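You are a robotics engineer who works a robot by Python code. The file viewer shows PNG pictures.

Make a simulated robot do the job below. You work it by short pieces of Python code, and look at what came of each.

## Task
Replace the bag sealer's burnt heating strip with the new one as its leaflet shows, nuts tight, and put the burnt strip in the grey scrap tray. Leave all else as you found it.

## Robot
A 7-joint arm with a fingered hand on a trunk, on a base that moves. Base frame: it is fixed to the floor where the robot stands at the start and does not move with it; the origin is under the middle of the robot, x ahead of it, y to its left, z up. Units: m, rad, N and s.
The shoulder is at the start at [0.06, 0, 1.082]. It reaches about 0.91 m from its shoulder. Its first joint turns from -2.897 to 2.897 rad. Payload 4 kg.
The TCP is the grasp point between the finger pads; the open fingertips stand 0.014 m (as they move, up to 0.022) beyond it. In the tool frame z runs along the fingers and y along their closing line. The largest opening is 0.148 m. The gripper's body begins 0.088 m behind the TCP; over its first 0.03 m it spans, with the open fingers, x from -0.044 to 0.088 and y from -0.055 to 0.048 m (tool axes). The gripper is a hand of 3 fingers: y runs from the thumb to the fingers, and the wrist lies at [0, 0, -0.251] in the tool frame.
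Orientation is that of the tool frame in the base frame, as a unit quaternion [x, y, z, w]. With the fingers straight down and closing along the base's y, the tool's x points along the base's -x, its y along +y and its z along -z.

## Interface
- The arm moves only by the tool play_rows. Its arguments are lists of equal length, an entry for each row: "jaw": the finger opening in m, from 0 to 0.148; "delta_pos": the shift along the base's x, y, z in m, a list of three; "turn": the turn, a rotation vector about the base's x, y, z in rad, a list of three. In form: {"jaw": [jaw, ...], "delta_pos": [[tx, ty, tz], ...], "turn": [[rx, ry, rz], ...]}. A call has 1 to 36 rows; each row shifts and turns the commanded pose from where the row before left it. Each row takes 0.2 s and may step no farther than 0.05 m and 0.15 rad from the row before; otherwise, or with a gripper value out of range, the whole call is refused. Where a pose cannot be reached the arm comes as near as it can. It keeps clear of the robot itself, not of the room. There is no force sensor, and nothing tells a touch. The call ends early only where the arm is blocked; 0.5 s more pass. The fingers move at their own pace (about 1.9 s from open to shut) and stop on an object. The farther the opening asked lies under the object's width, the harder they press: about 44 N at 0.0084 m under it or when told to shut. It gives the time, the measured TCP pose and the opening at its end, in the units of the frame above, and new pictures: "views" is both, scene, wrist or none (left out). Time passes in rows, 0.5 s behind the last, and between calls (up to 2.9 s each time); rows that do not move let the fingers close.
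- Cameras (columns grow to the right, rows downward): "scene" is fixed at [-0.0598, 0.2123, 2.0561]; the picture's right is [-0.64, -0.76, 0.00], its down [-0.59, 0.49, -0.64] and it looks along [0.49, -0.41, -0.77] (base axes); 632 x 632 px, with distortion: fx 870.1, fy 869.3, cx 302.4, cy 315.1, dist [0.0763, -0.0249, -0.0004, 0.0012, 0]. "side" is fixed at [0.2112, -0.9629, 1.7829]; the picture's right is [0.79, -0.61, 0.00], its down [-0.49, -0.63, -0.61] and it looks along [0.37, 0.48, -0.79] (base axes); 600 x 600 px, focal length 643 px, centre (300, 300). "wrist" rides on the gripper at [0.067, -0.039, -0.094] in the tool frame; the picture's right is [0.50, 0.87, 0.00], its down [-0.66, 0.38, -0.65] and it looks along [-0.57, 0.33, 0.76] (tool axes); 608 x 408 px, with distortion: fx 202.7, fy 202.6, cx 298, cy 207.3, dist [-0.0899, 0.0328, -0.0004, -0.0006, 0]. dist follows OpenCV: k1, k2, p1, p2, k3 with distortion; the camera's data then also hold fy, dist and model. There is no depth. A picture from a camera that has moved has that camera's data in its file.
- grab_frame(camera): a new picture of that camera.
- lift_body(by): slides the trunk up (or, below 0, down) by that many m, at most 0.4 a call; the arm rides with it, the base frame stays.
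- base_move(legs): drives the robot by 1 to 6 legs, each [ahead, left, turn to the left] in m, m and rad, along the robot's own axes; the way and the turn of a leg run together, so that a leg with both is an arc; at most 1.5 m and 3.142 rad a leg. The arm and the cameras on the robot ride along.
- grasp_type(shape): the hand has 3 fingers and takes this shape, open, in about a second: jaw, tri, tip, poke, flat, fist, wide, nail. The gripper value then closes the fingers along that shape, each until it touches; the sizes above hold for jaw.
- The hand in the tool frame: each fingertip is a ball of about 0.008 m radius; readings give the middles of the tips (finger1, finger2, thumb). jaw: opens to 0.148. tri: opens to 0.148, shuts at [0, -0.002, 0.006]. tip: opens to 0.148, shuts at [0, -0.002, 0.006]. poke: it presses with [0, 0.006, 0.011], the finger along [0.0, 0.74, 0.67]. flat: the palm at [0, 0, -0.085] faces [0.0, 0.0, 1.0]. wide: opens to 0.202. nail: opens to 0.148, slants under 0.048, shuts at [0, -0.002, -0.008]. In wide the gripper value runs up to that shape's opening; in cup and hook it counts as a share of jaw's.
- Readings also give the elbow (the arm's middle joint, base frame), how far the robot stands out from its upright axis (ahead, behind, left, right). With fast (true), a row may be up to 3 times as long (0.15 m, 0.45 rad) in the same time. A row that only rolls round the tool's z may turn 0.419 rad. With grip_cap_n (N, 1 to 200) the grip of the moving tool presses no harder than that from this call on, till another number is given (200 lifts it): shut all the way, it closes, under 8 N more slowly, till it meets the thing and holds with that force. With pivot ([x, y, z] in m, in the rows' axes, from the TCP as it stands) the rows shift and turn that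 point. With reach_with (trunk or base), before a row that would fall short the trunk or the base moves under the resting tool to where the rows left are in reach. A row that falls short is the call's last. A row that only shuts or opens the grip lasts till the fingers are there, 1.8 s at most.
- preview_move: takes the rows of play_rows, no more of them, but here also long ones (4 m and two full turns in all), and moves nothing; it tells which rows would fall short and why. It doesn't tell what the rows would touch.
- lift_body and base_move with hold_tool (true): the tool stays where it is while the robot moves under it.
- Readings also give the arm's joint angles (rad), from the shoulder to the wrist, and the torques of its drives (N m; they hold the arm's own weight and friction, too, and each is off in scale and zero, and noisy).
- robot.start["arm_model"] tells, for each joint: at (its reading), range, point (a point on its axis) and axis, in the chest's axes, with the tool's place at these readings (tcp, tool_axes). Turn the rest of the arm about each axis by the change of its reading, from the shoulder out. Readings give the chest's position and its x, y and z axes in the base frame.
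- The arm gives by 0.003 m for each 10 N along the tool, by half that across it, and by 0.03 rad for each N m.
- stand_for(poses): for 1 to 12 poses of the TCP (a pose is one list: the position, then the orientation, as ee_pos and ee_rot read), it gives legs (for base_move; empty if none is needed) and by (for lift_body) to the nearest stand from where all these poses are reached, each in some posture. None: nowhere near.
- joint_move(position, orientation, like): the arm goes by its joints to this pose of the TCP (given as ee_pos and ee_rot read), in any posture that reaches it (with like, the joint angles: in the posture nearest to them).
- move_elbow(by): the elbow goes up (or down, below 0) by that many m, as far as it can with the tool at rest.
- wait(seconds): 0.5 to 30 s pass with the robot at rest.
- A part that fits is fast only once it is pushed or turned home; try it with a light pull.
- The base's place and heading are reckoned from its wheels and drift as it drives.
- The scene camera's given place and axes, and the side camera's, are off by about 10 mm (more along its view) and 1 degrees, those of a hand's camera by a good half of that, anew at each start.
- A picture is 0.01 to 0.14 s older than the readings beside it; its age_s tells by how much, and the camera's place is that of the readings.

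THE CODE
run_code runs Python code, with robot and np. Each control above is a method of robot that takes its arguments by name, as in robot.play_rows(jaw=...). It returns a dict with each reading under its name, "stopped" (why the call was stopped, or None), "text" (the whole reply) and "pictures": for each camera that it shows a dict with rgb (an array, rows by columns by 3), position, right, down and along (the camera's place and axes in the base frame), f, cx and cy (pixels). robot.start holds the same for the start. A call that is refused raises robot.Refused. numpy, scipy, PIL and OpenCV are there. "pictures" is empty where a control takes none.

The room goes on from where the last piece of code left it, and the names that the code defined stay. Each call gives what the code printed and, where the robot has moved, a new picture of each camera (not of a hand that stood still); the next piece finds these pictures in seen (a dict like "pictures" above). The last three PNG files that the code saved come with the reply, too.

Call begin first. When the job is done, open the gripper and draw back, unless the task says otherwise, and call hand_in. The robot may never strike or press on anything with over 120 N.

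Request:
begin()

```text
The code runs in /workdir/runs/start0.
clock: 0.0
ee_pos: [0.2056, -0.2593, 1.0907]
ee_rot: [0.0, 1.0, 0.0, 0.0]
grip_width: 0.1478
shape: jaw
fingertips: [[0.0715, 0.0407, 0.0059], [-0.071, 0.0412, 0.0057], [0.0005, -0.0823, 0.0063]]
joint angles: [0.098, -0.257, -0.812, 2.093, -0.197, 1.234, -2.4]
joint torques: [0.25, -1.12, 0.74, -4.65, -0.02, -0.05, -0.03]
elbow: [-0.0036, -0.0199, 1.4139]
trunk travel left (down, up): [-0.517, 0.073]
robot x, y, heading: [0.001, -0.0005, -0.001]
stands out: [0.288, 0.285, 0.313, 0.35]
chest position: [0.0002, -0.0002, 1.0819]
chest axes: [[1.0, 0.0, 0.0], [0.0, 1.0, 0.0], [0.0, 0.0, 1.0]]
at 0 s; pictures: scene, wrist, side
```

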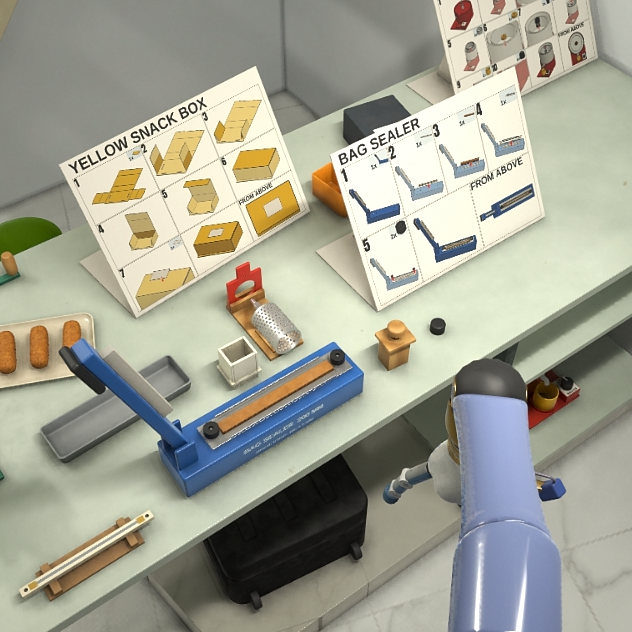

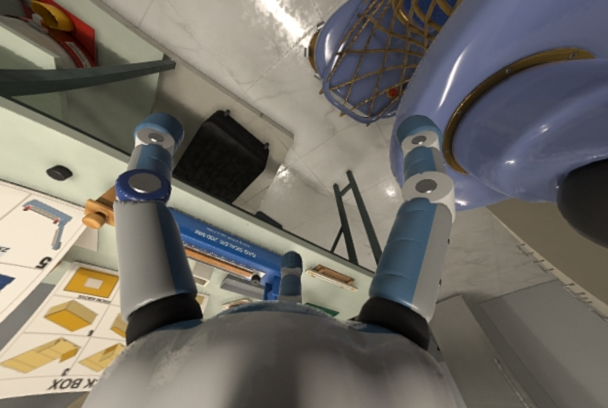

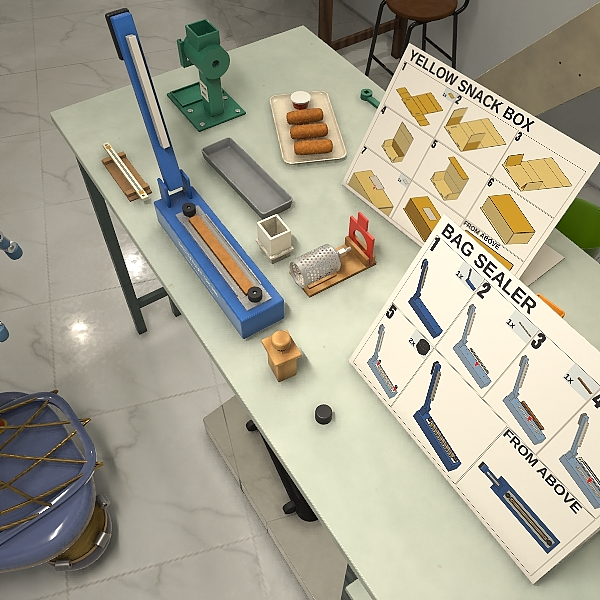

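```python
import cv2, json
from PIL import Image
S=robot.start
print(S.keys())
print(S['text'])
print(S['arm_model'])
for k,p in S['pictures'].items():
    print(k,{a:b for a,b in p.items() if a!='rgb'})
def crop(p,box,s,name):
    im=Image.fromarray(p['rgb'] if isinstance(p,dict) else p).crop(box)
    im=im.resize((int(im.width*s),int(im.height*s)),Image.LANCZOS); im.save(name)
P0=S['pictures']
crop(P0['scene'],(320,60,560,320),4.5,'a.png')
crop(P0['side'],(340,200,600,600),3.2,'b.png')
crop(P0['scene'],(0,300,400,632),3,'c.png')
```

```text
dict_keys(['stopped', 'text', 'clock', 'ee_pos', 'ee_rot', 'grip_width', 'shape', 'fingertips', 'joint angles', 'joint torques', 'elbow', 'trunk travel left (down, up)', 'robot x, y, heading', 'stands out', 'chest position', 'chest axes', 'pictures', 'arm_model'])
clock: 0.0
ee_pos: [0.2056, -0.2593, 1.0907]
ee_rot: [0.0, 1.0, 0.0, 0.0]
grip_width: 0.1478
shape: jaw
fingertips: [[0.0715, 0.0407, 0.0059], [-0.071, 0.0412, 0.0057], [0.0005, -0.0823, 0.0063]]
joint angles: [0.098, -0.257, -0.812, 2.093, -0.197, 1.234, -2.4]
joint torques: [0.25, -1.12, 0.74, -4.65, -0.02, -0.05, -0.03]
elbow: [-0.0036, -0.0199, 1.4139]
trunk travel left (down, up): [-0.517, 0.073]
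robot x, y, heading: [0.001, -0.0005, -0.001]
stands out: [0.288, 0.285, 0.313, 0.35]
chest position: [0.0002, -0.0002, 1.0819]
chest axes: [[1.0, 0.0, 0.0], [0.0, 1.0, 0.0], [0.0, 0.0, 1.0]]
{'at': [0.09844, -0.25639, -0.81245, 2.09248, -0.19635, 1.23377, -2.3993], 'range': [[-2.86234, 2.86234], [-1.46608, 2.05949], [-2.56563, 2.56563], [0.03491, 2.56563], [-2.86234, 2.86234], [-2.00713, 2.00713], [-3.00197, 3.00197]], 'point': [[0.06, 0.0, -0.1617], [0.06, 0.0, 0.0002], [0.0346, 0.0025, 0.0979], [-0.0033, -0.0204, 0.3322], [0.0655, -0.1059, 0.3317], [0.2057, -0.2589, 0.2589], [0.2057, -0.2589, 0.1889]], 'axis': [[0.0, 0.0, -1.0], [0.0983, 0.9952, 0.0], [-0.2523, 0.0249, 0.9673], [0.7665, 0.6154, 0.1841], [0.6378, -0.6955, -0.3309], [0.737, 0.6759, 0.0], [-0.0001, 0.0001, -1.0]], 'slides': [False, False, False, False, False, False, False], 'tcp': [0.2057, -0.2588, 0.0083], 'tool_axes': [[-1.0, 0.0, 0.0001], [0.0, 1.0, 0.0001], [-0.0001, 0.0001, -1.0]]}
scene {'position': array([-0.0598,  0.2123,  2.0561]), 'right': array([-0.6447, -0.7644,  0.    ]), 'down': array([-0.5868,  0.4949, -0.6409]), 'along': array([ 0.49  , -0.4132, -0.7676]), 'f': 870.1, 'cx': 302.4, 'cy': 315.1, 'fy': 869.3, 'dist': array([ 0.0763, -0.0249, -0.0004,  0.0012,  0.    ]), 'model': 'radial', 'age_s': 0.113}
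wrist {'position': array([ 0.1385, -0.2976,  1.1844]), 'right': array([-4.988e-01,  8.667e-01,  1.000e-04]), 'down': array([0.6551, 0.377 , 0.6547]), 'along': array([ 0.5675,  0.3266, -0.7559]), 'f': 202.7, 'cx': 298.0, 'cy': 207.3, 'fy': 202.6, 'dist': array([-0.0899,  0.0328, -0.0004, -0.0006,  0.    ]), 'model': 'radial', 'age_s': 0.103}
side {'position': array([ 0.2112, -0.9629,  1.7829]), 'right': array([ 0.7892, -0.6142,  0.    ]), 'down': array([-0.4875, -0.6265, -0.6081]), 'along': array([ 0.3735,  0.4799, -0.7938]), 'f': 643.3, 'cx': 300.0, 'cy': 300.0, 'age_s': 0.13}
at 0 s; pictures: a.png, b.png, c.png
```

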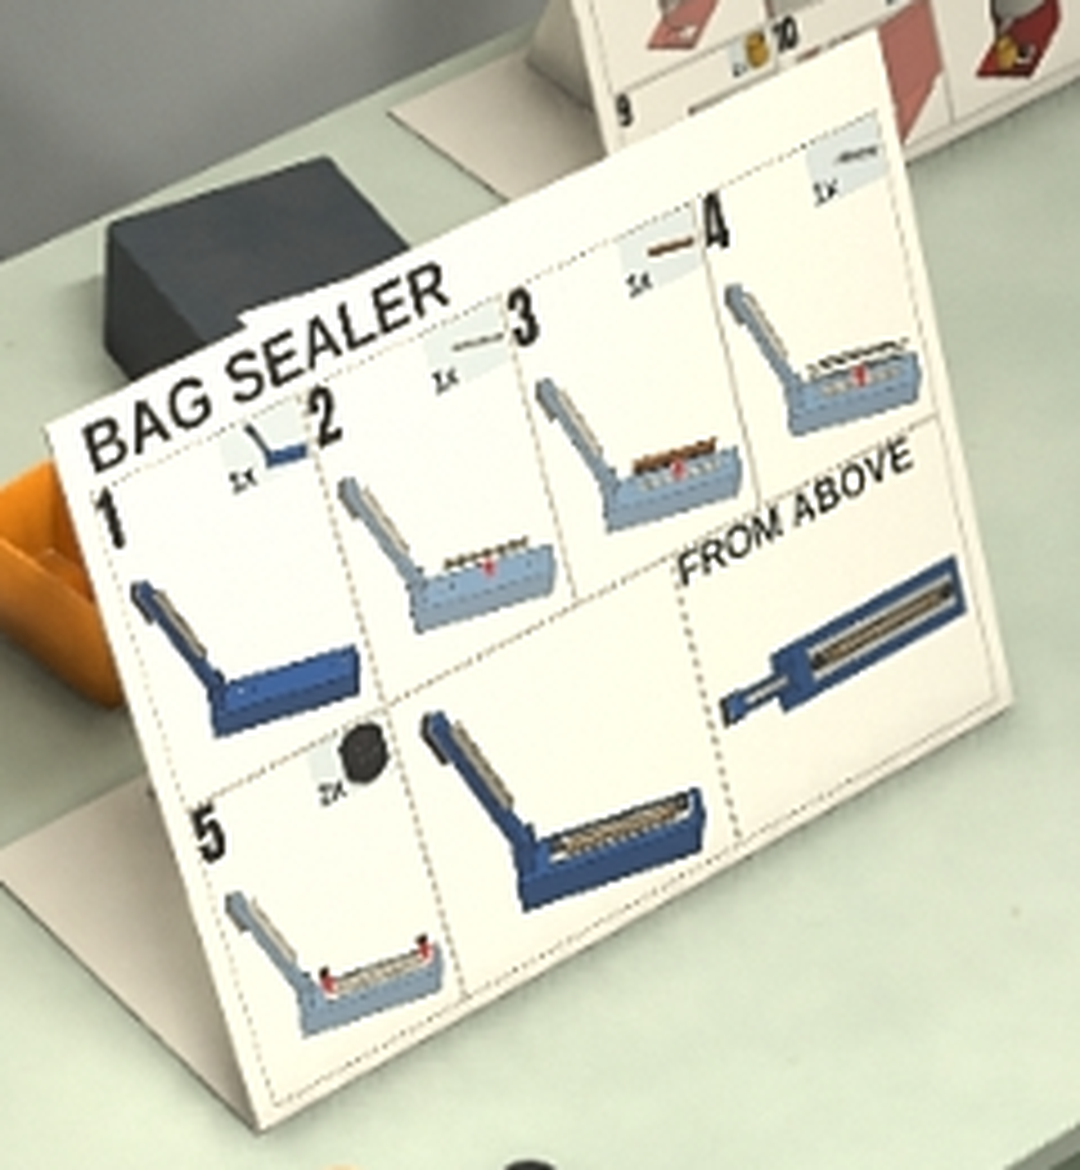

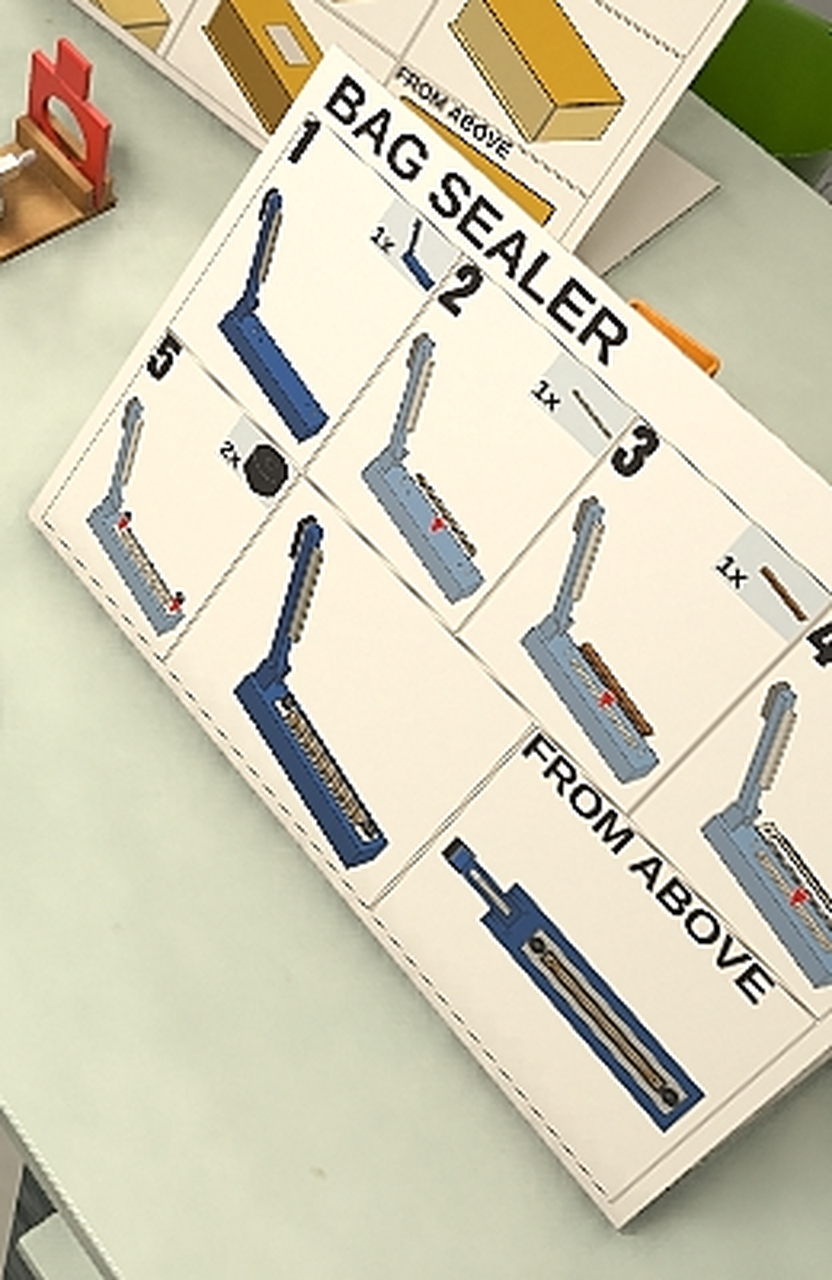

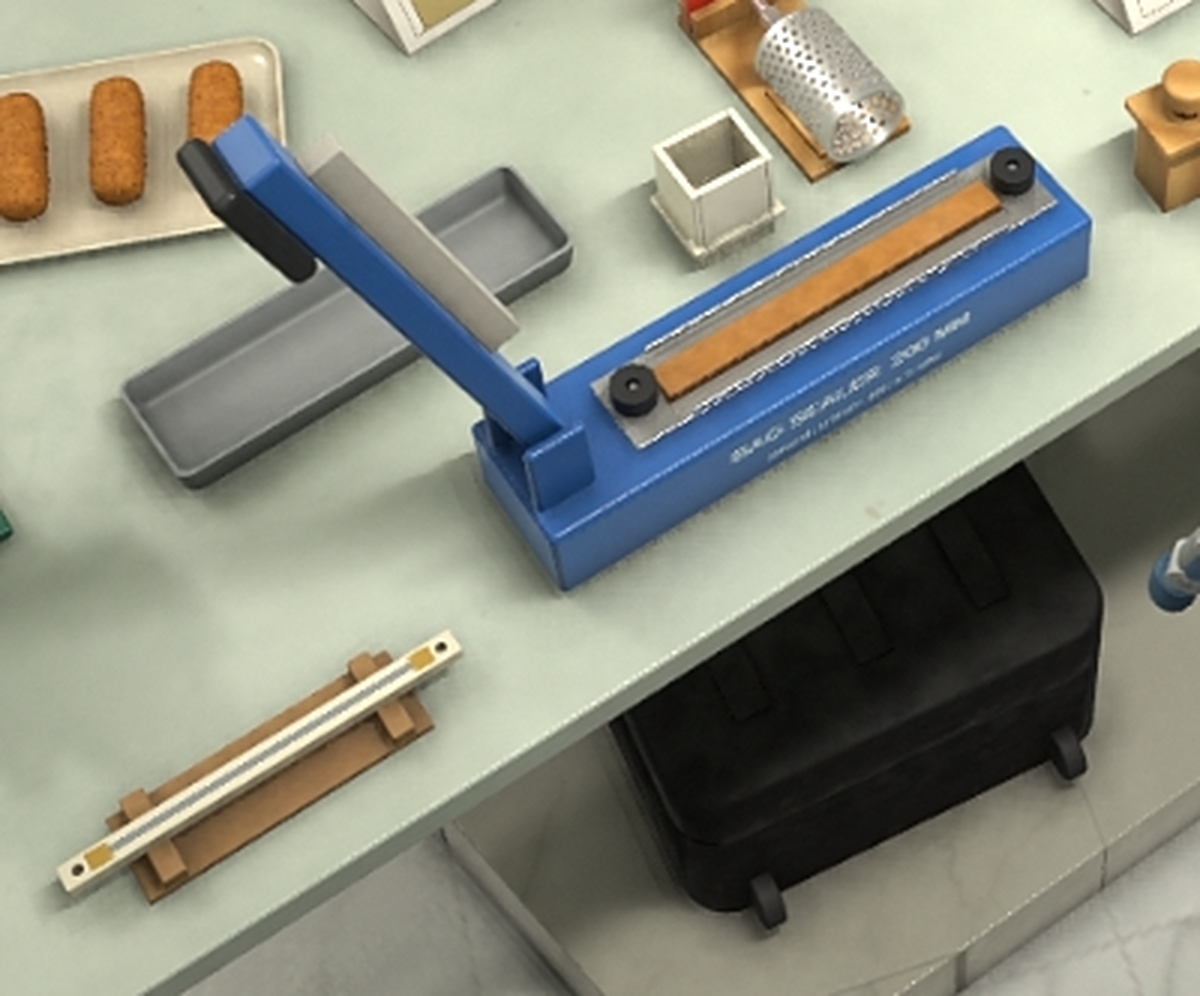

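```python
crop(P0['scene'],(170,325,380,480),5.5,'a.png')
crop(P0['side'],(140,170,310,350),6,'b.png')
crop(P0['side'],(80,120,170,220),8,'c.png')
```

```text
at 0 s; pictures: a.png, b.png, c.png
```

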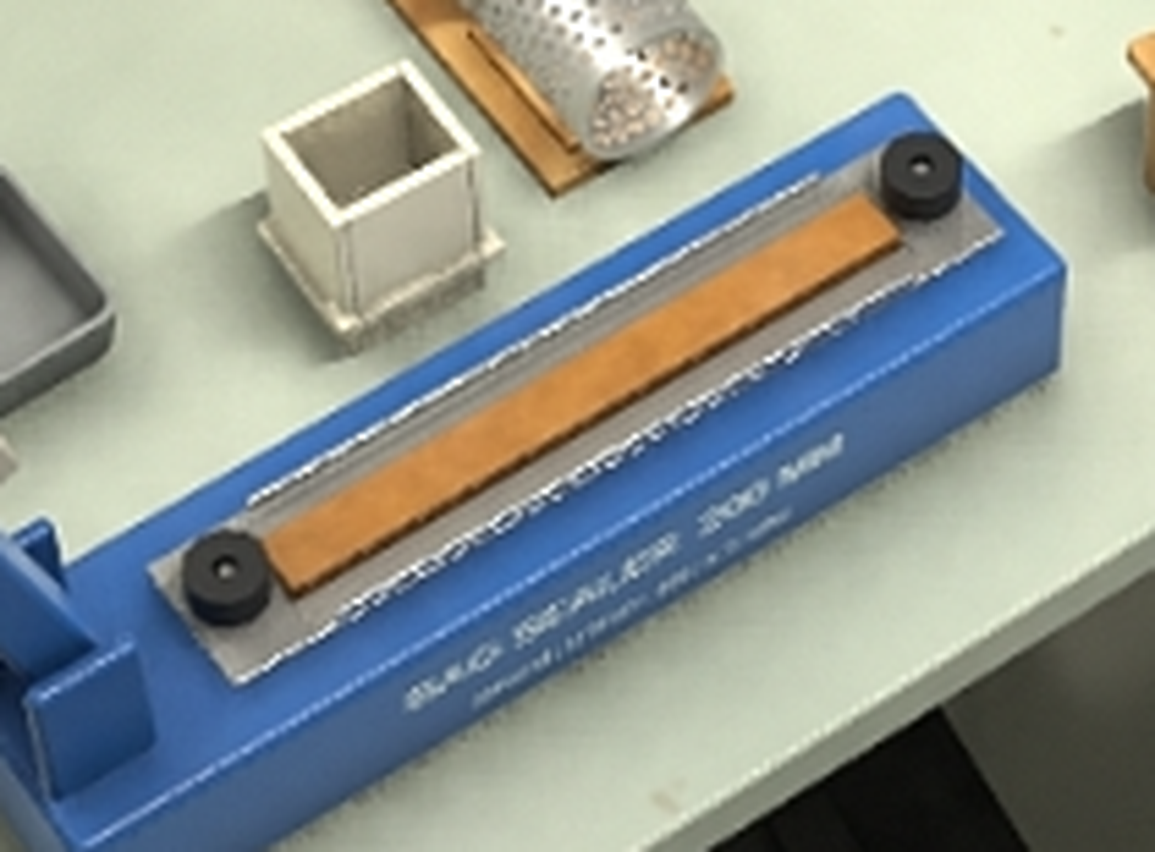

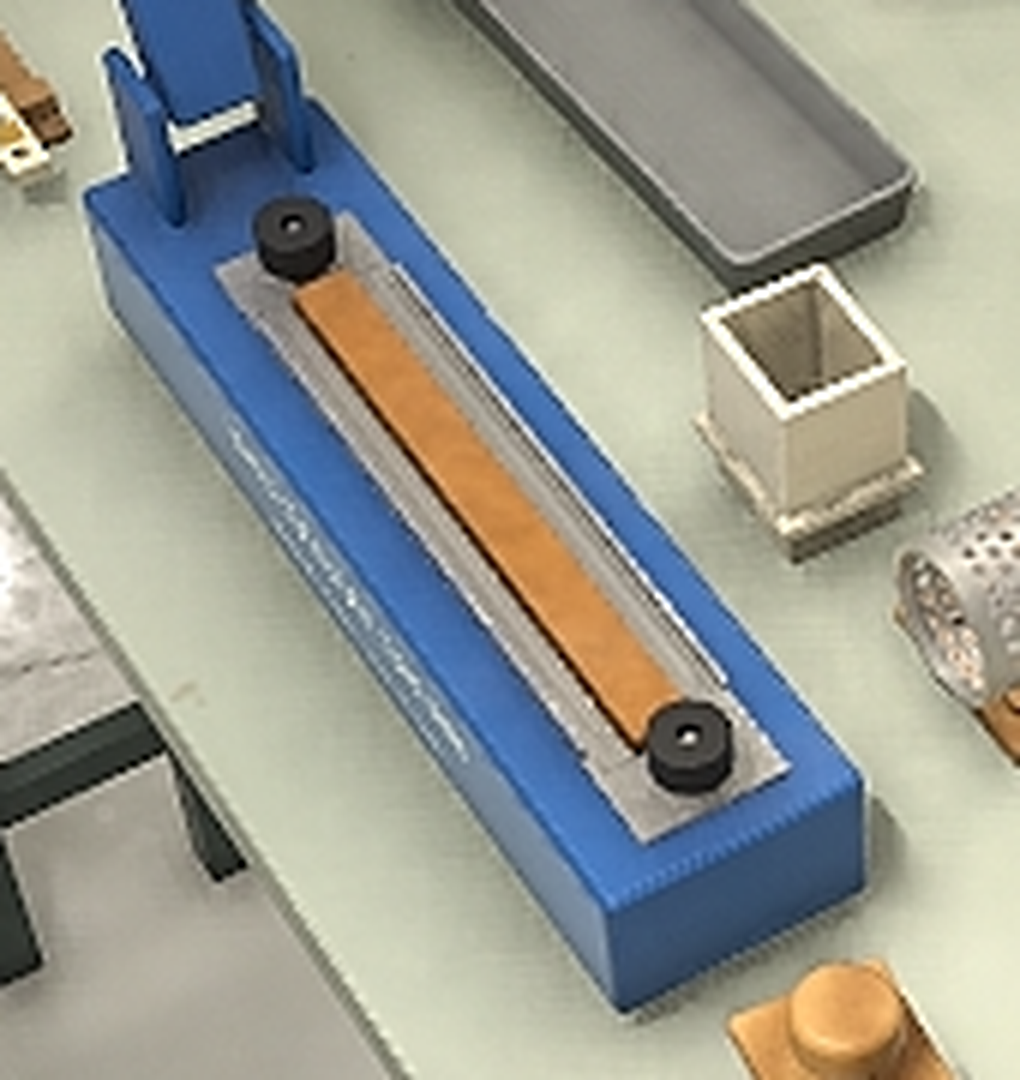

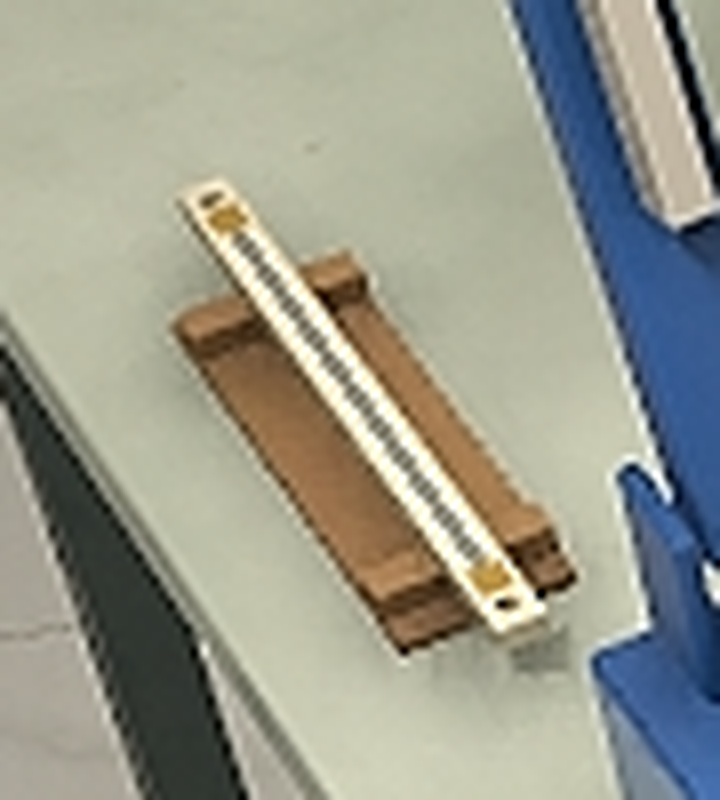

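```python
from scipy.spatial.transform import Rotation as Rot
def Kd(p):
    K=np.array([[p['f'],0,p['cx']],[0,p.get('fy',p['f']),p['cy']],[0,0,1.]])
    return K,np.array(p.get('dist',np.zeros(5)),float)
def Rc(p): return np.array([p['right'],p['down'],p['along']],float)
def ray(p,uv):
    K,d=Kd(p)
    n=cv2.undistortPointsIter(np.array([[uv]],float),K,d,None,None,(cv2.TERM_CRITERIA_COUNT|cv2.TERM_CRITERIA_EPS,100,1e-10))[0,0]
    v=Rc(p).T@np.array([n[0],n[1],1]); return np.array(p['position'],float),v/np.linalg.norm(v)
def proj(p,X):
    K,d=Kd(p); X=np.atleast_2d(X).astype(float)
    c=(X-p['position'])@Rc(p).T
    return cv2.projectPoints(c,np.zeros(3),np.zeros(3),K,d)[0][:,0]
def tri(obs):
    A=np.zeros((3,3));b=np.zeros(3);rs=[ray(p,uv) for p,uv in obs]
    for o,v in rs:
        M=np.eye(3)-np.outer(v,v);A+=M;b+=M@o
    X=np.linalg.solve(A,b)
    return X,[float(np.linalg.norm(np.cross(X-o,v))) for o,v in rs]
def onz(p,uv,z):
    o,v=ray(p,uv);return o+v*(z-o[2])/v[2]
np.set_printoptions(precision=4,suppress=True,linewidth=150)
sc,sd=P0['scene'],P0['side']
A=lambda x,y:(170+x/5.5-.5,325+y/5.5-.5)
B=lambda x,y:(140+x/6-.5,170+y/6-.5)
C=lambda x,y:(80+x/8-.5,120+y/8-.5)
C3=lambda x,y:(x/3-.5,300+y/3-.5)
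pts={'nutL':(A(226,570),B(292,226)),'nutR':(A(921,166),B(689,738)),
'frameNL':(A(237,685),B(215,268)),'frameNR':(A(1003,233),B(645,843)),'frameFL':(A(148,568),B(345,212)),
'baseNRtop':(A(1066,265),B(612,905)),'baseNRbot':(A(1060,368),B(622,1012)),'baseFRtop':(A(900,92),B(862,775)),
'baseNLtop':(C3(555,540),B(85,195)),
'holeL':(C3(77,870),C(210,201)),'holeR':(C3(441,647),C(505,603)),
'spare':((437,323),(323,411)),
'armtop':((78,340),(127,9)),
'tray1':(C3(505,168),B(915,180)),'tray2':(C3(572,243),B(738,262)),
'cup':(A(340,222),B(703,315)),'pusher':((397,327),(282,339)),
}
for k,(a,b) in pts.items():
    print(k,*tri([(sc,a),(sd,b)]))
```

```text
nutL [ 0.5809 -0.1437  0.9278] [0.0015759486929715011, 0.0015759486929714584]
nutR [ 0.5622 -0.385   0.9259] [0.000982086081526942, 0.000982086081527277]
frameNL [ 0.5585 -0.1292  0.9114] [0.0018759643734074306, 0.0018759643734074843]
frameNR [ 0.5376 -0.3963  0.9083] [0.0011624712047948532, 0.0011624712047948935]
frameFL [ 0.605  -0.1327  0.9111] [0.001531383063409628, 0.0015313830634096687]
baseNRtop [ 0.5195 -0.4053  0.9034] [0.0013370373319040853, 0.0013370373319039487]
baseNRbot [ 0.5183 -0.4054  0.8512] [0.0013665060124197824, 0.0013665060124196655]
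baseFRtop [ 0.6018 -0.4115  0.9027] [0.0022221098511696555, 0.00222210985116965]
baseNLtop [ 0.5458 -0.0684  0.9052] [0.0011162184467302027, 0.001116218446730417]
holeL [0.5673 0.1899 0.8691] [0.0011182100537595026, 0.0011182100537595425]
holeR [ 0.5522 -0.0001  0.8696] [0.0010758519076275704, 0.0010758519076276662]
spare [ 0.5372 -0.6033  0.8586] [0.0005830255534787978, 0.0005830255534790123]
armtop [0.6057 0.0019 1.242 ] [0.002900443166765978, 0.0029004431667658966]
tray1 [ 0.7853 -0.1951  0.8641] [0.003602754224810187, 0.003602754224810176]
tray2 [ 0.714  -0.1923  0.8676] [0.002633056360320928, 0.0026330563603207363]
cup [ 0.665  -0.2452  0.916 ] [0.002680734310043457, 0.00268073431004339]
pusher [ 0.5376 -0.4949  0.9348] [0.0021101826283709876, 0.0021101826283711996]
at 0 s; pictures: none, as the robot has not moved
```

```python
def ortho(p,z,x0,x1,y0,y1,res,grid=0.05):
    # picture: up=+x, left=+y
    xs=np.arange(x1,x0,-res);ys=np.arange(y1,y0,-res)
    X,Y=np.meshgrid(xs,ys,indexing='ij')
    W=np.stack([X.ravel(),Y.ravel(),np.full(X.size,z)],1)
    c=(W-p['position'])@Rc(p).T
    K,d=Kd(p); zz=np.maximum(c[:,2],1e-6);x=c[:,0]/zz;y=c[:,1]/zz;r2=x*x+y*y
    f=1+d[0]*r2+d[1]*r2*r2
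    xd=x*f+2*d[2]*x*y+d[3]*(r2+2*x*x);yd=y*f+d[2]*(r2+2*y*y)+2*d[3]*x*y
    u=(K[0,0]*xd+K[0,2]).reshape(X.shape).astype(np.float32);v=(K[1,1]*yd+K[1,2]).reshape(X.shape).astype(np.float32)
    im=cv2.remap(p['rgb'],u,v,cv2.INTER_CUBIC)
    if grid:
        ov=im.copy()
        for gx in np.arange(np.ceil(x0/grid)*grid,x1,grid):
            r=int(round((x1-gx)/res));cv2.line(ov,(0,r),(im.shape[1],r),(255,0,0),1);cv2.putText(im,'%.3f'%gx,(2,r-2),0,0.4,(255,0,0),1);cv2.putText(ov,'%.3f'%gx,(2,r-2),0,0.4,(255,0,0),1)
        for gy in np.arange(np.ceil(y0/grid)*grid,y1,grid):
            r=int(round((y1-gy)/res));cv2.line(ov,(r,0),(r,im.shape[0]),(255,0,0),1);cv2.putText(im,'%.3f'%gy,(r+2,12),0,0.4,(255,0,0),1);cv2.putText(ov,'%.3f'%gy,(r+2,12),0,0.4,(255,0,0),1)
        im=cv2.addWeighted(im,0.7,ov,0.3,0)
    return im
def save(im,n): Image.fromarray(im).save(n)
save(ortho(sc,0.851,0.35,1.1,-1.0,0.4,0.001,0.1),'a.png')
save(ortho(sd,0.851,0.35,1.1,-1.0,0.4,0.001,0.1),'b.png')
q=[0,1,0,0]
print(robot.stand_for(poses=[[0.58,-0.144,0.92]+q,[0.562,-0.385,0.92]+q,[0.56,0.095,0.87]+q,[0.76,-0.07,0.87]+q]))
```

```text
{'stopped': None, 'text': 'legs: [[0.225, 0.0, 0.0]]\nby: 0.0', 'legs': [[0.225, 0.0, 0.0]], 'by': 0.0, 'pictures': {}}
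at 0 s; pictures: scene, wrist, side, a.png, b.png
```

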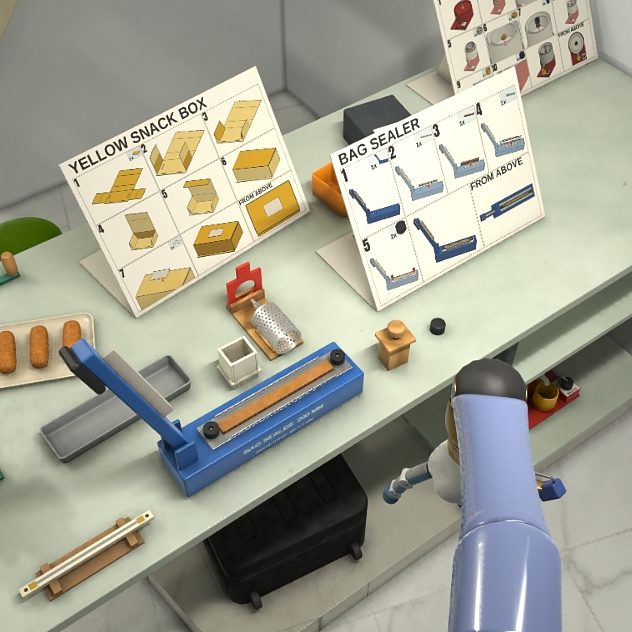

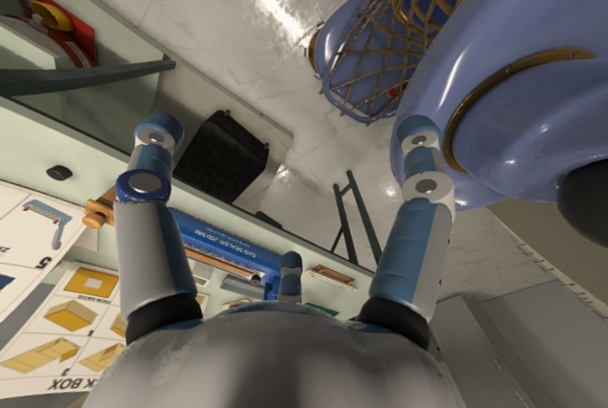

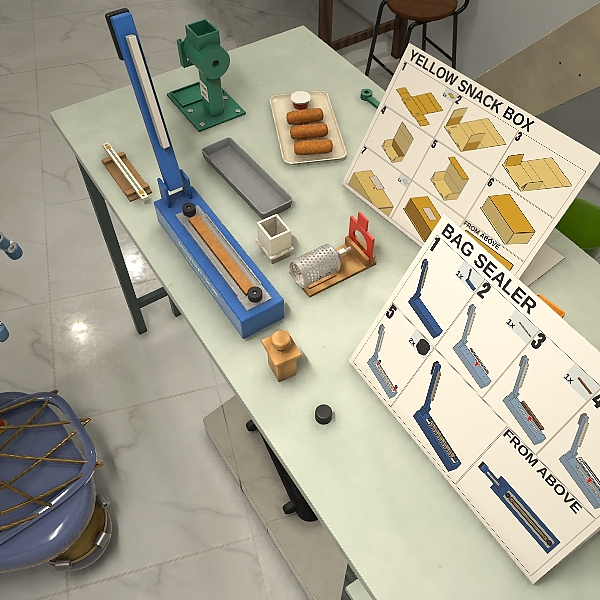

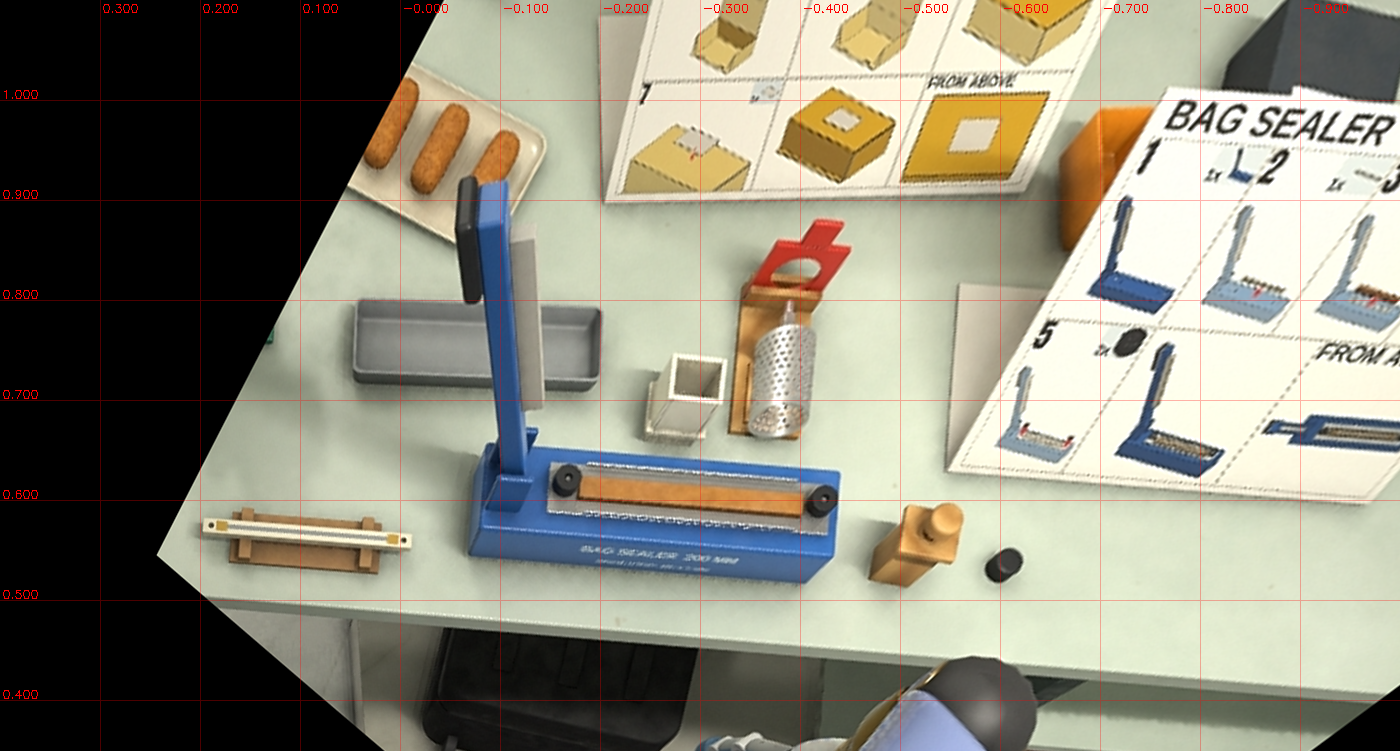

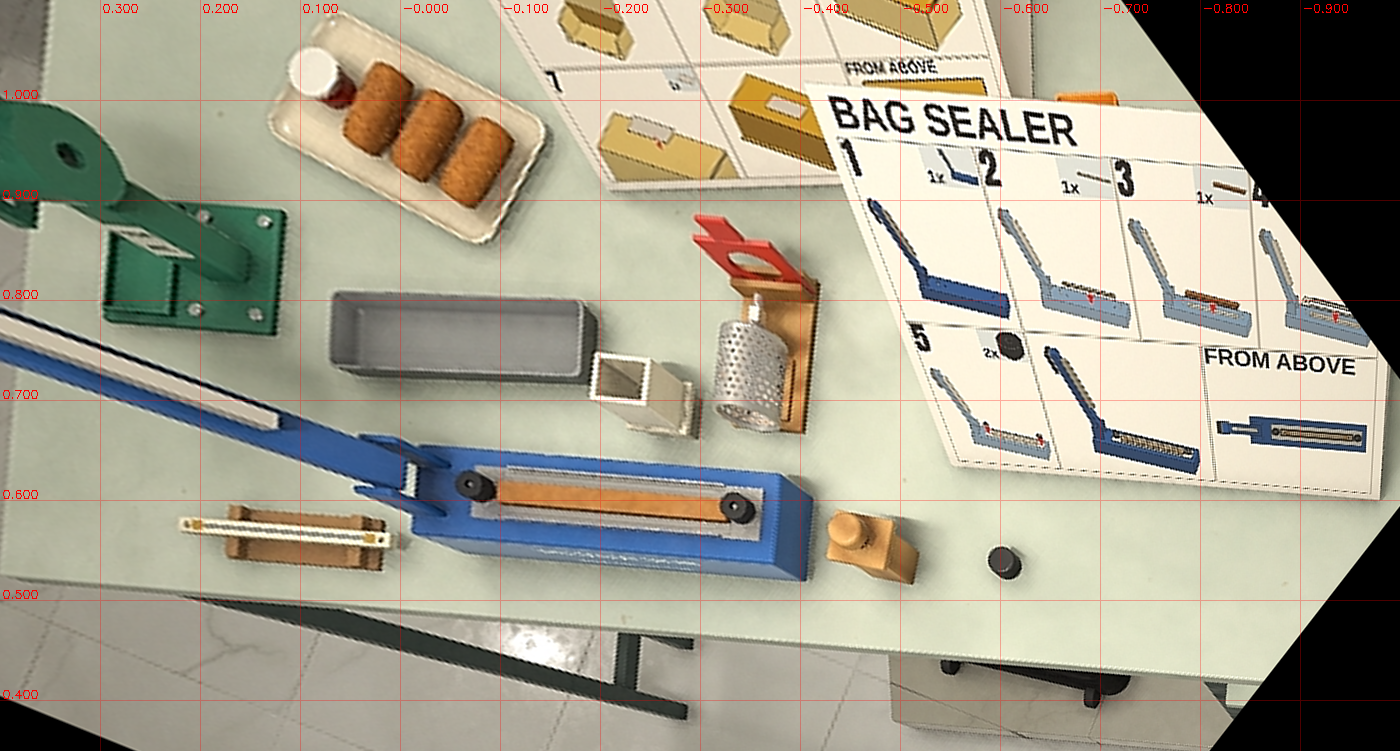

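```python
print('shelf',tri([(sc,(150,578)),(sd,(203,420))]))
print('wheel',tri([(sc,(255,602)),(sd,(252,426))]),tri([(sc,(357,553)),(sd,(289,508))]))
print('leaflet TL',tri([(sc,(331,154)),(sd,(444,214))]),'BL',tri([(sc,(378,311)),(sd,(349,361))]),'BR',tri([(sc,(545,216)),(sd,(534,584))]))
crop(sc,(40,320,230,500),5.5,'a.png')
crop(sd,(90,0,220,230),5,'b.png')
```

```text
shelf (array([ 0.6283, -0.0878,  0.1865]), [0.13888164717586424, 0.13888164717586443])
wheel (array([ 0.6168, -0.2115,  0.0788]), [0.0034054270012003384, 0.0034054270012004186]) (array([ 0.5532, -0.4702,  0.0836]), [0.005245773826590765, 0.00524577382659107])
leaflet TL (array([ 0.7872, -0.5619,  1.1098]), [0.004039148819591225, 0.004039148819591315]) BL (array([ 0.6353, -0.5518,  0.8445]), [0.0025777288745499186, 0.002577728874550083]) BR (array([ 0.605 , -0.981 ,  0.8381]), [0.0021428798451481016, 0.002142879845148118])
at 0 s; pictures: a.png, b.png
```

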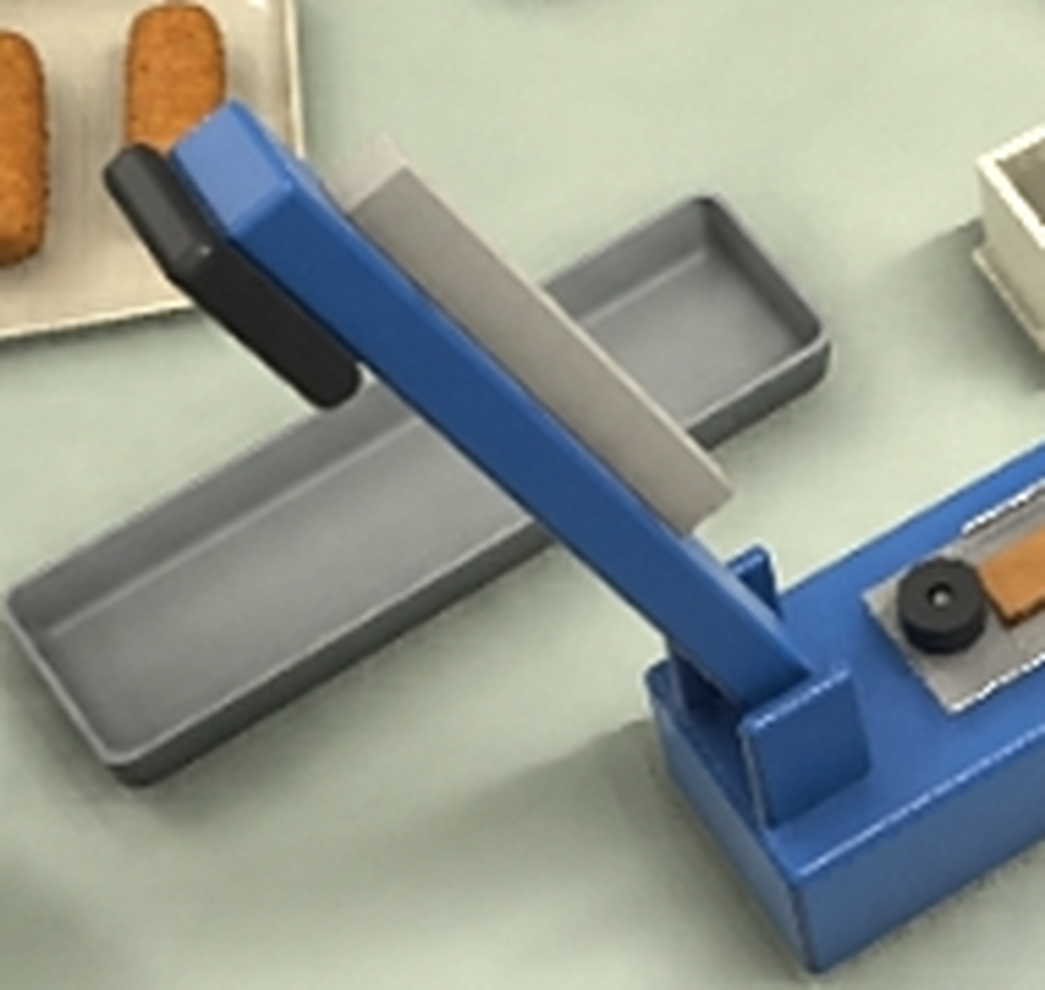

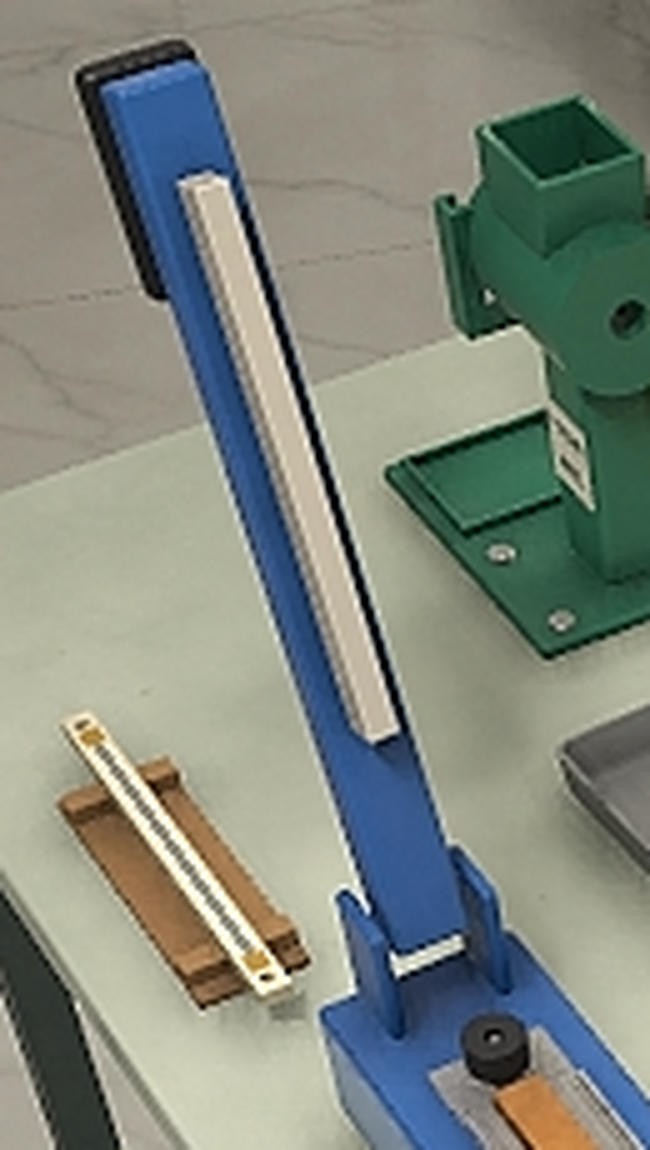

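```python
A2=lambda x,y:(40+x/5.5-.5,320+y/5.5-.5)
B2=lambda x,y:(90+x/5-.5,0+y/5-.5)
for k,(a,b) in {'padtop_near':(A2(405,167),B2(193,190)),'padbot_near':(A2(733,492),B2(372,742)),'armtop_near':(A2(294,186),B2(115,92)),'cheek_near_top':(A2(848,668),B2(385,945)),'cheek_near_bot':(A2(868,765),B2(400,1035))}.items():
    print(k,*tri([(sc,a),(sd,b)]))
for z in (0.0,0.05,0.1):
    print(z,onz(sc,(150,578),z),onz(sc,(190,631),z),onz(sc,(300,620),z),onz(sc,(440,540),z),onz(sd,(203,420),z),onz(sd,(270,560),z))
print('table leg',onz(sd,(140,332),0),onz(sd,(178,315),0))
```

```text
padtop_near [ 0.5851 -0.0292  1.2155] [0.0017273277171910902, 0.0017273277171907897]
padbot_near [ 0.5811 -0.089   1.0327] [0.0013511631799744404, 0.001351163179974084]
armtop_near [ 0.5778 -0.0016  1.2391] [0.00163618952506749, 0.0016361895250674519]
cheek_near_top [ 0.5633 -0.1031  0.9553] [0.0014584651359642613, 0.0014584651359643745]
cheek_near_bot [ 0.5612 -0.1025  0.9092] [0.0019479176081375663, 0.0019479176081377192]
0.0 [ 0.8528 -0.07    0.    ] [ 0.6846 -0.0703  0.    ] [ 0.5375 -0.2835  0.    ] [ 0.4651 -0.6831  0.    ] [ 0.5326 -0.0675  0.    ] [ 0.4507 -0.525   0.    ]
0.05 [ 0.8306 -0.0632  0.05  ] [ 0.6665 -0.0634  0.05  ] [ 0.523  -0.2715  0.05  ] [ 0.4524 -0.6613  0.05  ] [ 0.5236 -0.0926  0.05  ] [ 0.444  -0.5373  0.05  ]
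0.1 [ 0.8084 -0.0563  0.1   ] [ 0.6484 -0.0566  0.1   ] [ 0.5085 -0.2594  0.1   ] [ 0.4396 -0.6395  0.1   ] [ 0.5146 -0.1177  0.1   ] [ 0.4373 -0.5496  0.1   ]
table leg [0.5421 0.3385 0.    ] [0.68   0.3208 0.    ]
at 0 s; pictures: none, as the robot has not moved
```

```python
r=robot.base_move(legs=[[0,-0.2,0],[0.12,0,0]])
print(r['text'])
print({k:v for k,v in r['pictures']['scene'].items() if k!='rgb'})
```

```text
clock: 2.9
ee_pos: [0.3286, -0.4589, 1.0902]
ee_rot: [-0.001, 1.0, 0.0, 0.0]
grip_width: 0.1478
shape: jaw
fingertips: [[0.0715, 0.0407, 0.0059], [-0.071, 0.0412, 0.0057], [0.0005, -0.0823, 0.0063]]
joint angles: [0.098, -0.257, -0.812, 2.093, -0.197, 1.234, -2.4]
joint torques: [0.21, -1.13, 0.69, -4.37, 0.03, -0.14, -0.06]
elbow: [0.1181, -0.2198, 1.4132]
trunk travel left (down, up): [-0.517, 0.073]
robot x, y, heading: [0.1234, -0.1994, 0.002]
stands out: [0.288, 0.341, 0.313, 0.35]
chest position: [0.1226, -0.2001, 1.0823]
chest axes: [[1.0, 0.0014, 0.0005], [-0.0014, 1.0, 0.0], [-0.0005, 0.0, 1.0]]
{'position': array([-0.0598,  0.2123,  2.0561]), 'right': array([-0.6447, -0.7644,  0.    ]), 'down': array([-0.5868,  0.4949, -0.6409]), 'along': array([ 0.49  , -0.4132, -0.7676]), 'f': 870.1, 'cx': 302.4, 'cy': 315.1, 'fy': 869.3, 'dist': array([ 0.0763, -0.0249, -0.0004,  0.0012,  0.    ]), 'model': 'radial', 'age_s': 0.127}
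at 3 s; pictures: scene, wrist, side
```

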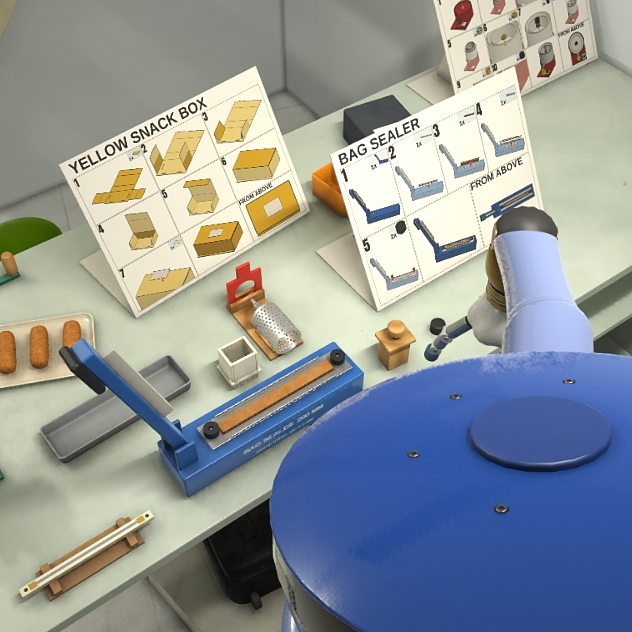

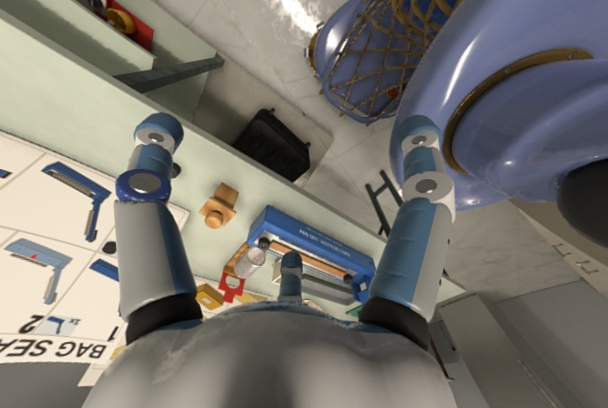

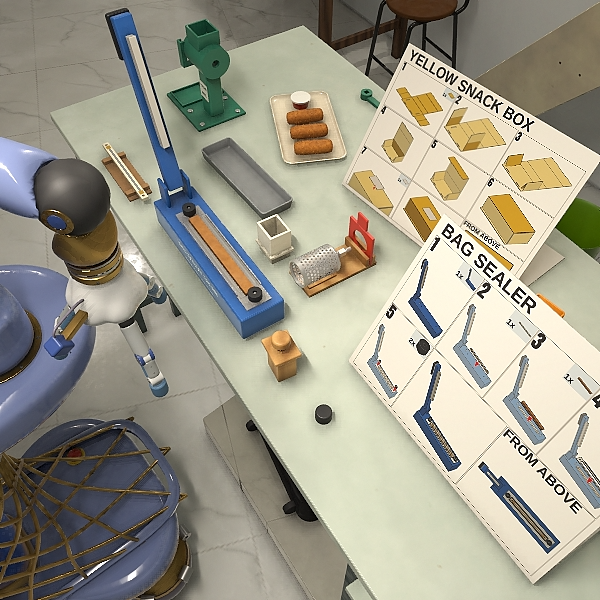

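```python
R0=Rot.from_quat([0,1,0,0])
def RY(psi,tilt=None):
    R=Rot.from_euler('z',psi,degrees=True)*R0
    return R if tilt is None else Rot.from_rotvec(np.radians(tilt))*R
class St: pass
st=St(); st.r=r; st.p=np.array(r['ee_pos']); st.R=Rot.from_quat(r['ee_rot']); st.jaw=0.148
def yaw_of(R):
    y=R.as_matrix()[:,1]; return np.degrees(np.arctan2(-y[0],y[1]))
def brief(r):
    R=Rot.from_quat(r['ee_rot'])
    print('t',r['clock'],'pos',r['ee_pos'],'yaw %.1f'%yaw_of(R),'zax',R.as_matrix()[:,2],'w',r['grip_width'],'q',r['joint angles'],'stop',r['stopped'])
def play(dp,dr,jaw,views='none',quiet=False,**kw):
    r=None
    for i in range(0,len(dp),36):
        a=dict(jaw=[float(j) for j in jaw[i:i+36]],delta_pos=[list(map(float,d)) for d in dp[i:i+36]],turn=[list(map(float,d)) for d in dr[i:i+36]])
        if views!='none' and i+36>=len(dp): a['views']=views
        r=robot.play_rows(**a,**kw); st.r=r
        for d,t in zip(dp[i:i+36],dr[i:i+36]):
            st.p=st.p+np.array(d); st.R=Rot.from_rotvec(t)*st.R
        st.jaw=jaw[i:i+36][-1]
        if r['stopped']:
            print('STOPPED',r['text']); st.p=np.array(r['ee_pos']); st.R=Rot.from_quat(r['ee_rot']); raise RuntimeError('stopped')
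    if not quiet: brief(r)
    return r
def rows_to(p,R,v=0.03,w=0.12,p0=None,Ra=None):
    p0=st.p if p0 is None else p0; Ra=st.R if Ra is None else Ra
    d=np.array(p)-p0; t=(R*Ra.inv()).as_rotvec()
    n=int(max(1,np.ceil(np.linalg.norm(d)/v-1e-9),np.ceil(np.linalg.norm(t)/w-1e-9)))
    return [d/n]*n,[t/n]*n
def go(p=None,R=None,jaw=None,v=0.03,w=0.12,**kw):
    p=st.p if p is None else p; R=st.R if R is None else R; jaw=st.jaw if jaw is None else jaw
    dp,dr=rows_to(p,R,v,w)
    return play(dp,dr,[jaw]*len(dp),**kw)
def rel(d,**kw): return go(st.p+np.array(d),**kw)
def grip(j,n=1,**kw): return play([np.zeros(3)]*n,[np.zeros(3)]*n,[j]*n,**kw)
views={}
def snap(name,cam='wrist'):
    r=robot.grab_frame(camera=cam); p=dict(r['pictures'][cam]); p['ee_pos']=np.array(st.r['ee_pos']); p['ee_R']=Rot.from_quat(st.r['ee_rot']); p['tips']=st.r['fingertips']; views[name]=p; return p
def up(p,name,s=2,box=None,flip=False):
    im=Image.fromarray(p['rgb'])
    if box: im=im.crop(box)
    im=im.resize((int(im.width*s),int(im.height*s)),Image.BICUBIC)
    if flip: im=im.rotate(180)
    im.save(name)
r=go([0.55,-0.36,1.04],RY(-30))
print(r['text'])
p=snap('v1'); up(p,'a.png')
print({k:v for k,v in p.items() if k!='rgb'})
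```

```text
t 5.2 pos [0.5501, -0.3596, 1.0398] yaw -30.4 zax [-0.0068 -0.0023 -1.    ] w 0.1478 q [-0.075, 0.213, -0.552, 1.864, 0.117, 1.103, -1.56] stop None
clock: 5.2
ee_pos: [0.5501, -0.3596, 1.0398]
ee_rot: [0.262, 0.965, -0.002, -0.003]
grip_width: 0.1478
shape: jaw
fingertips: [[0.0715, 0.0407, 0.0059], [-0.071, 0.0412, 0.0057], [0.0005, -0.0823, 0.0063]]
joint angles: [-0.075, 0.213, -0.552, 1.864, 0.117, 1.103, -1.56]
joint torques: [0.6, -6.57, -0.87, -4.44, 0.04, -0.07, -0.06]
elbow: [0.2856, -0.2106, 1.4037]
joints allow a turn about the tool's z of: [5.411, -1.396]
trunk travel left (down, up): [-0.517, 0.073]
robot x, y, heading: [0.1233, -0.1994, 0.002]
stands out: [0.518, 0.341, 0.313, 0.295]
chest position: [0.1229, -0.2, 1.0823]
chest axes: [[1.0, 0.0013, 0.0002], [-0.0013, 1.0, -0.0001], [-0.0002, 0.0001, 1.0]]
{'position': array([ 0.4732, -0.3582,  1.1343]), 'right': array([ 0.0048,  1.    , -0.0034]), 'down': array([ 0.7605, -0.0014,  0.6495]), 'along': array([ 0.6494, -0.0058, -0.7605]), 'f': 202.7, 'cx': 298.0, 'cy': 207.3, 'fy': 202.6, 'dist': array([-0.0899,  0.0328, -0.0004, -0.0006,  0.    ]), 'model': 'radial', 'age_s': 0.12, 'ee_pos': array([ 0.5501, -0.3596,  1.0398]), 'ee_R': Rotation.from_matrix(array([[-0.8627,  0.5057, -0.0068],
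                            [ 0.5057,  0.8627, -0.0023],
                            [ 0.0047, -0.0054, -1.    ]])), 'tips': [[0.0715, 0.0407, 0.0059], [-0.071, 0.0412, 0.0057], [0.0005, -0.0823, 0.0063]]}
at 5 s; pictures: scene, wrist, side, a.png
```

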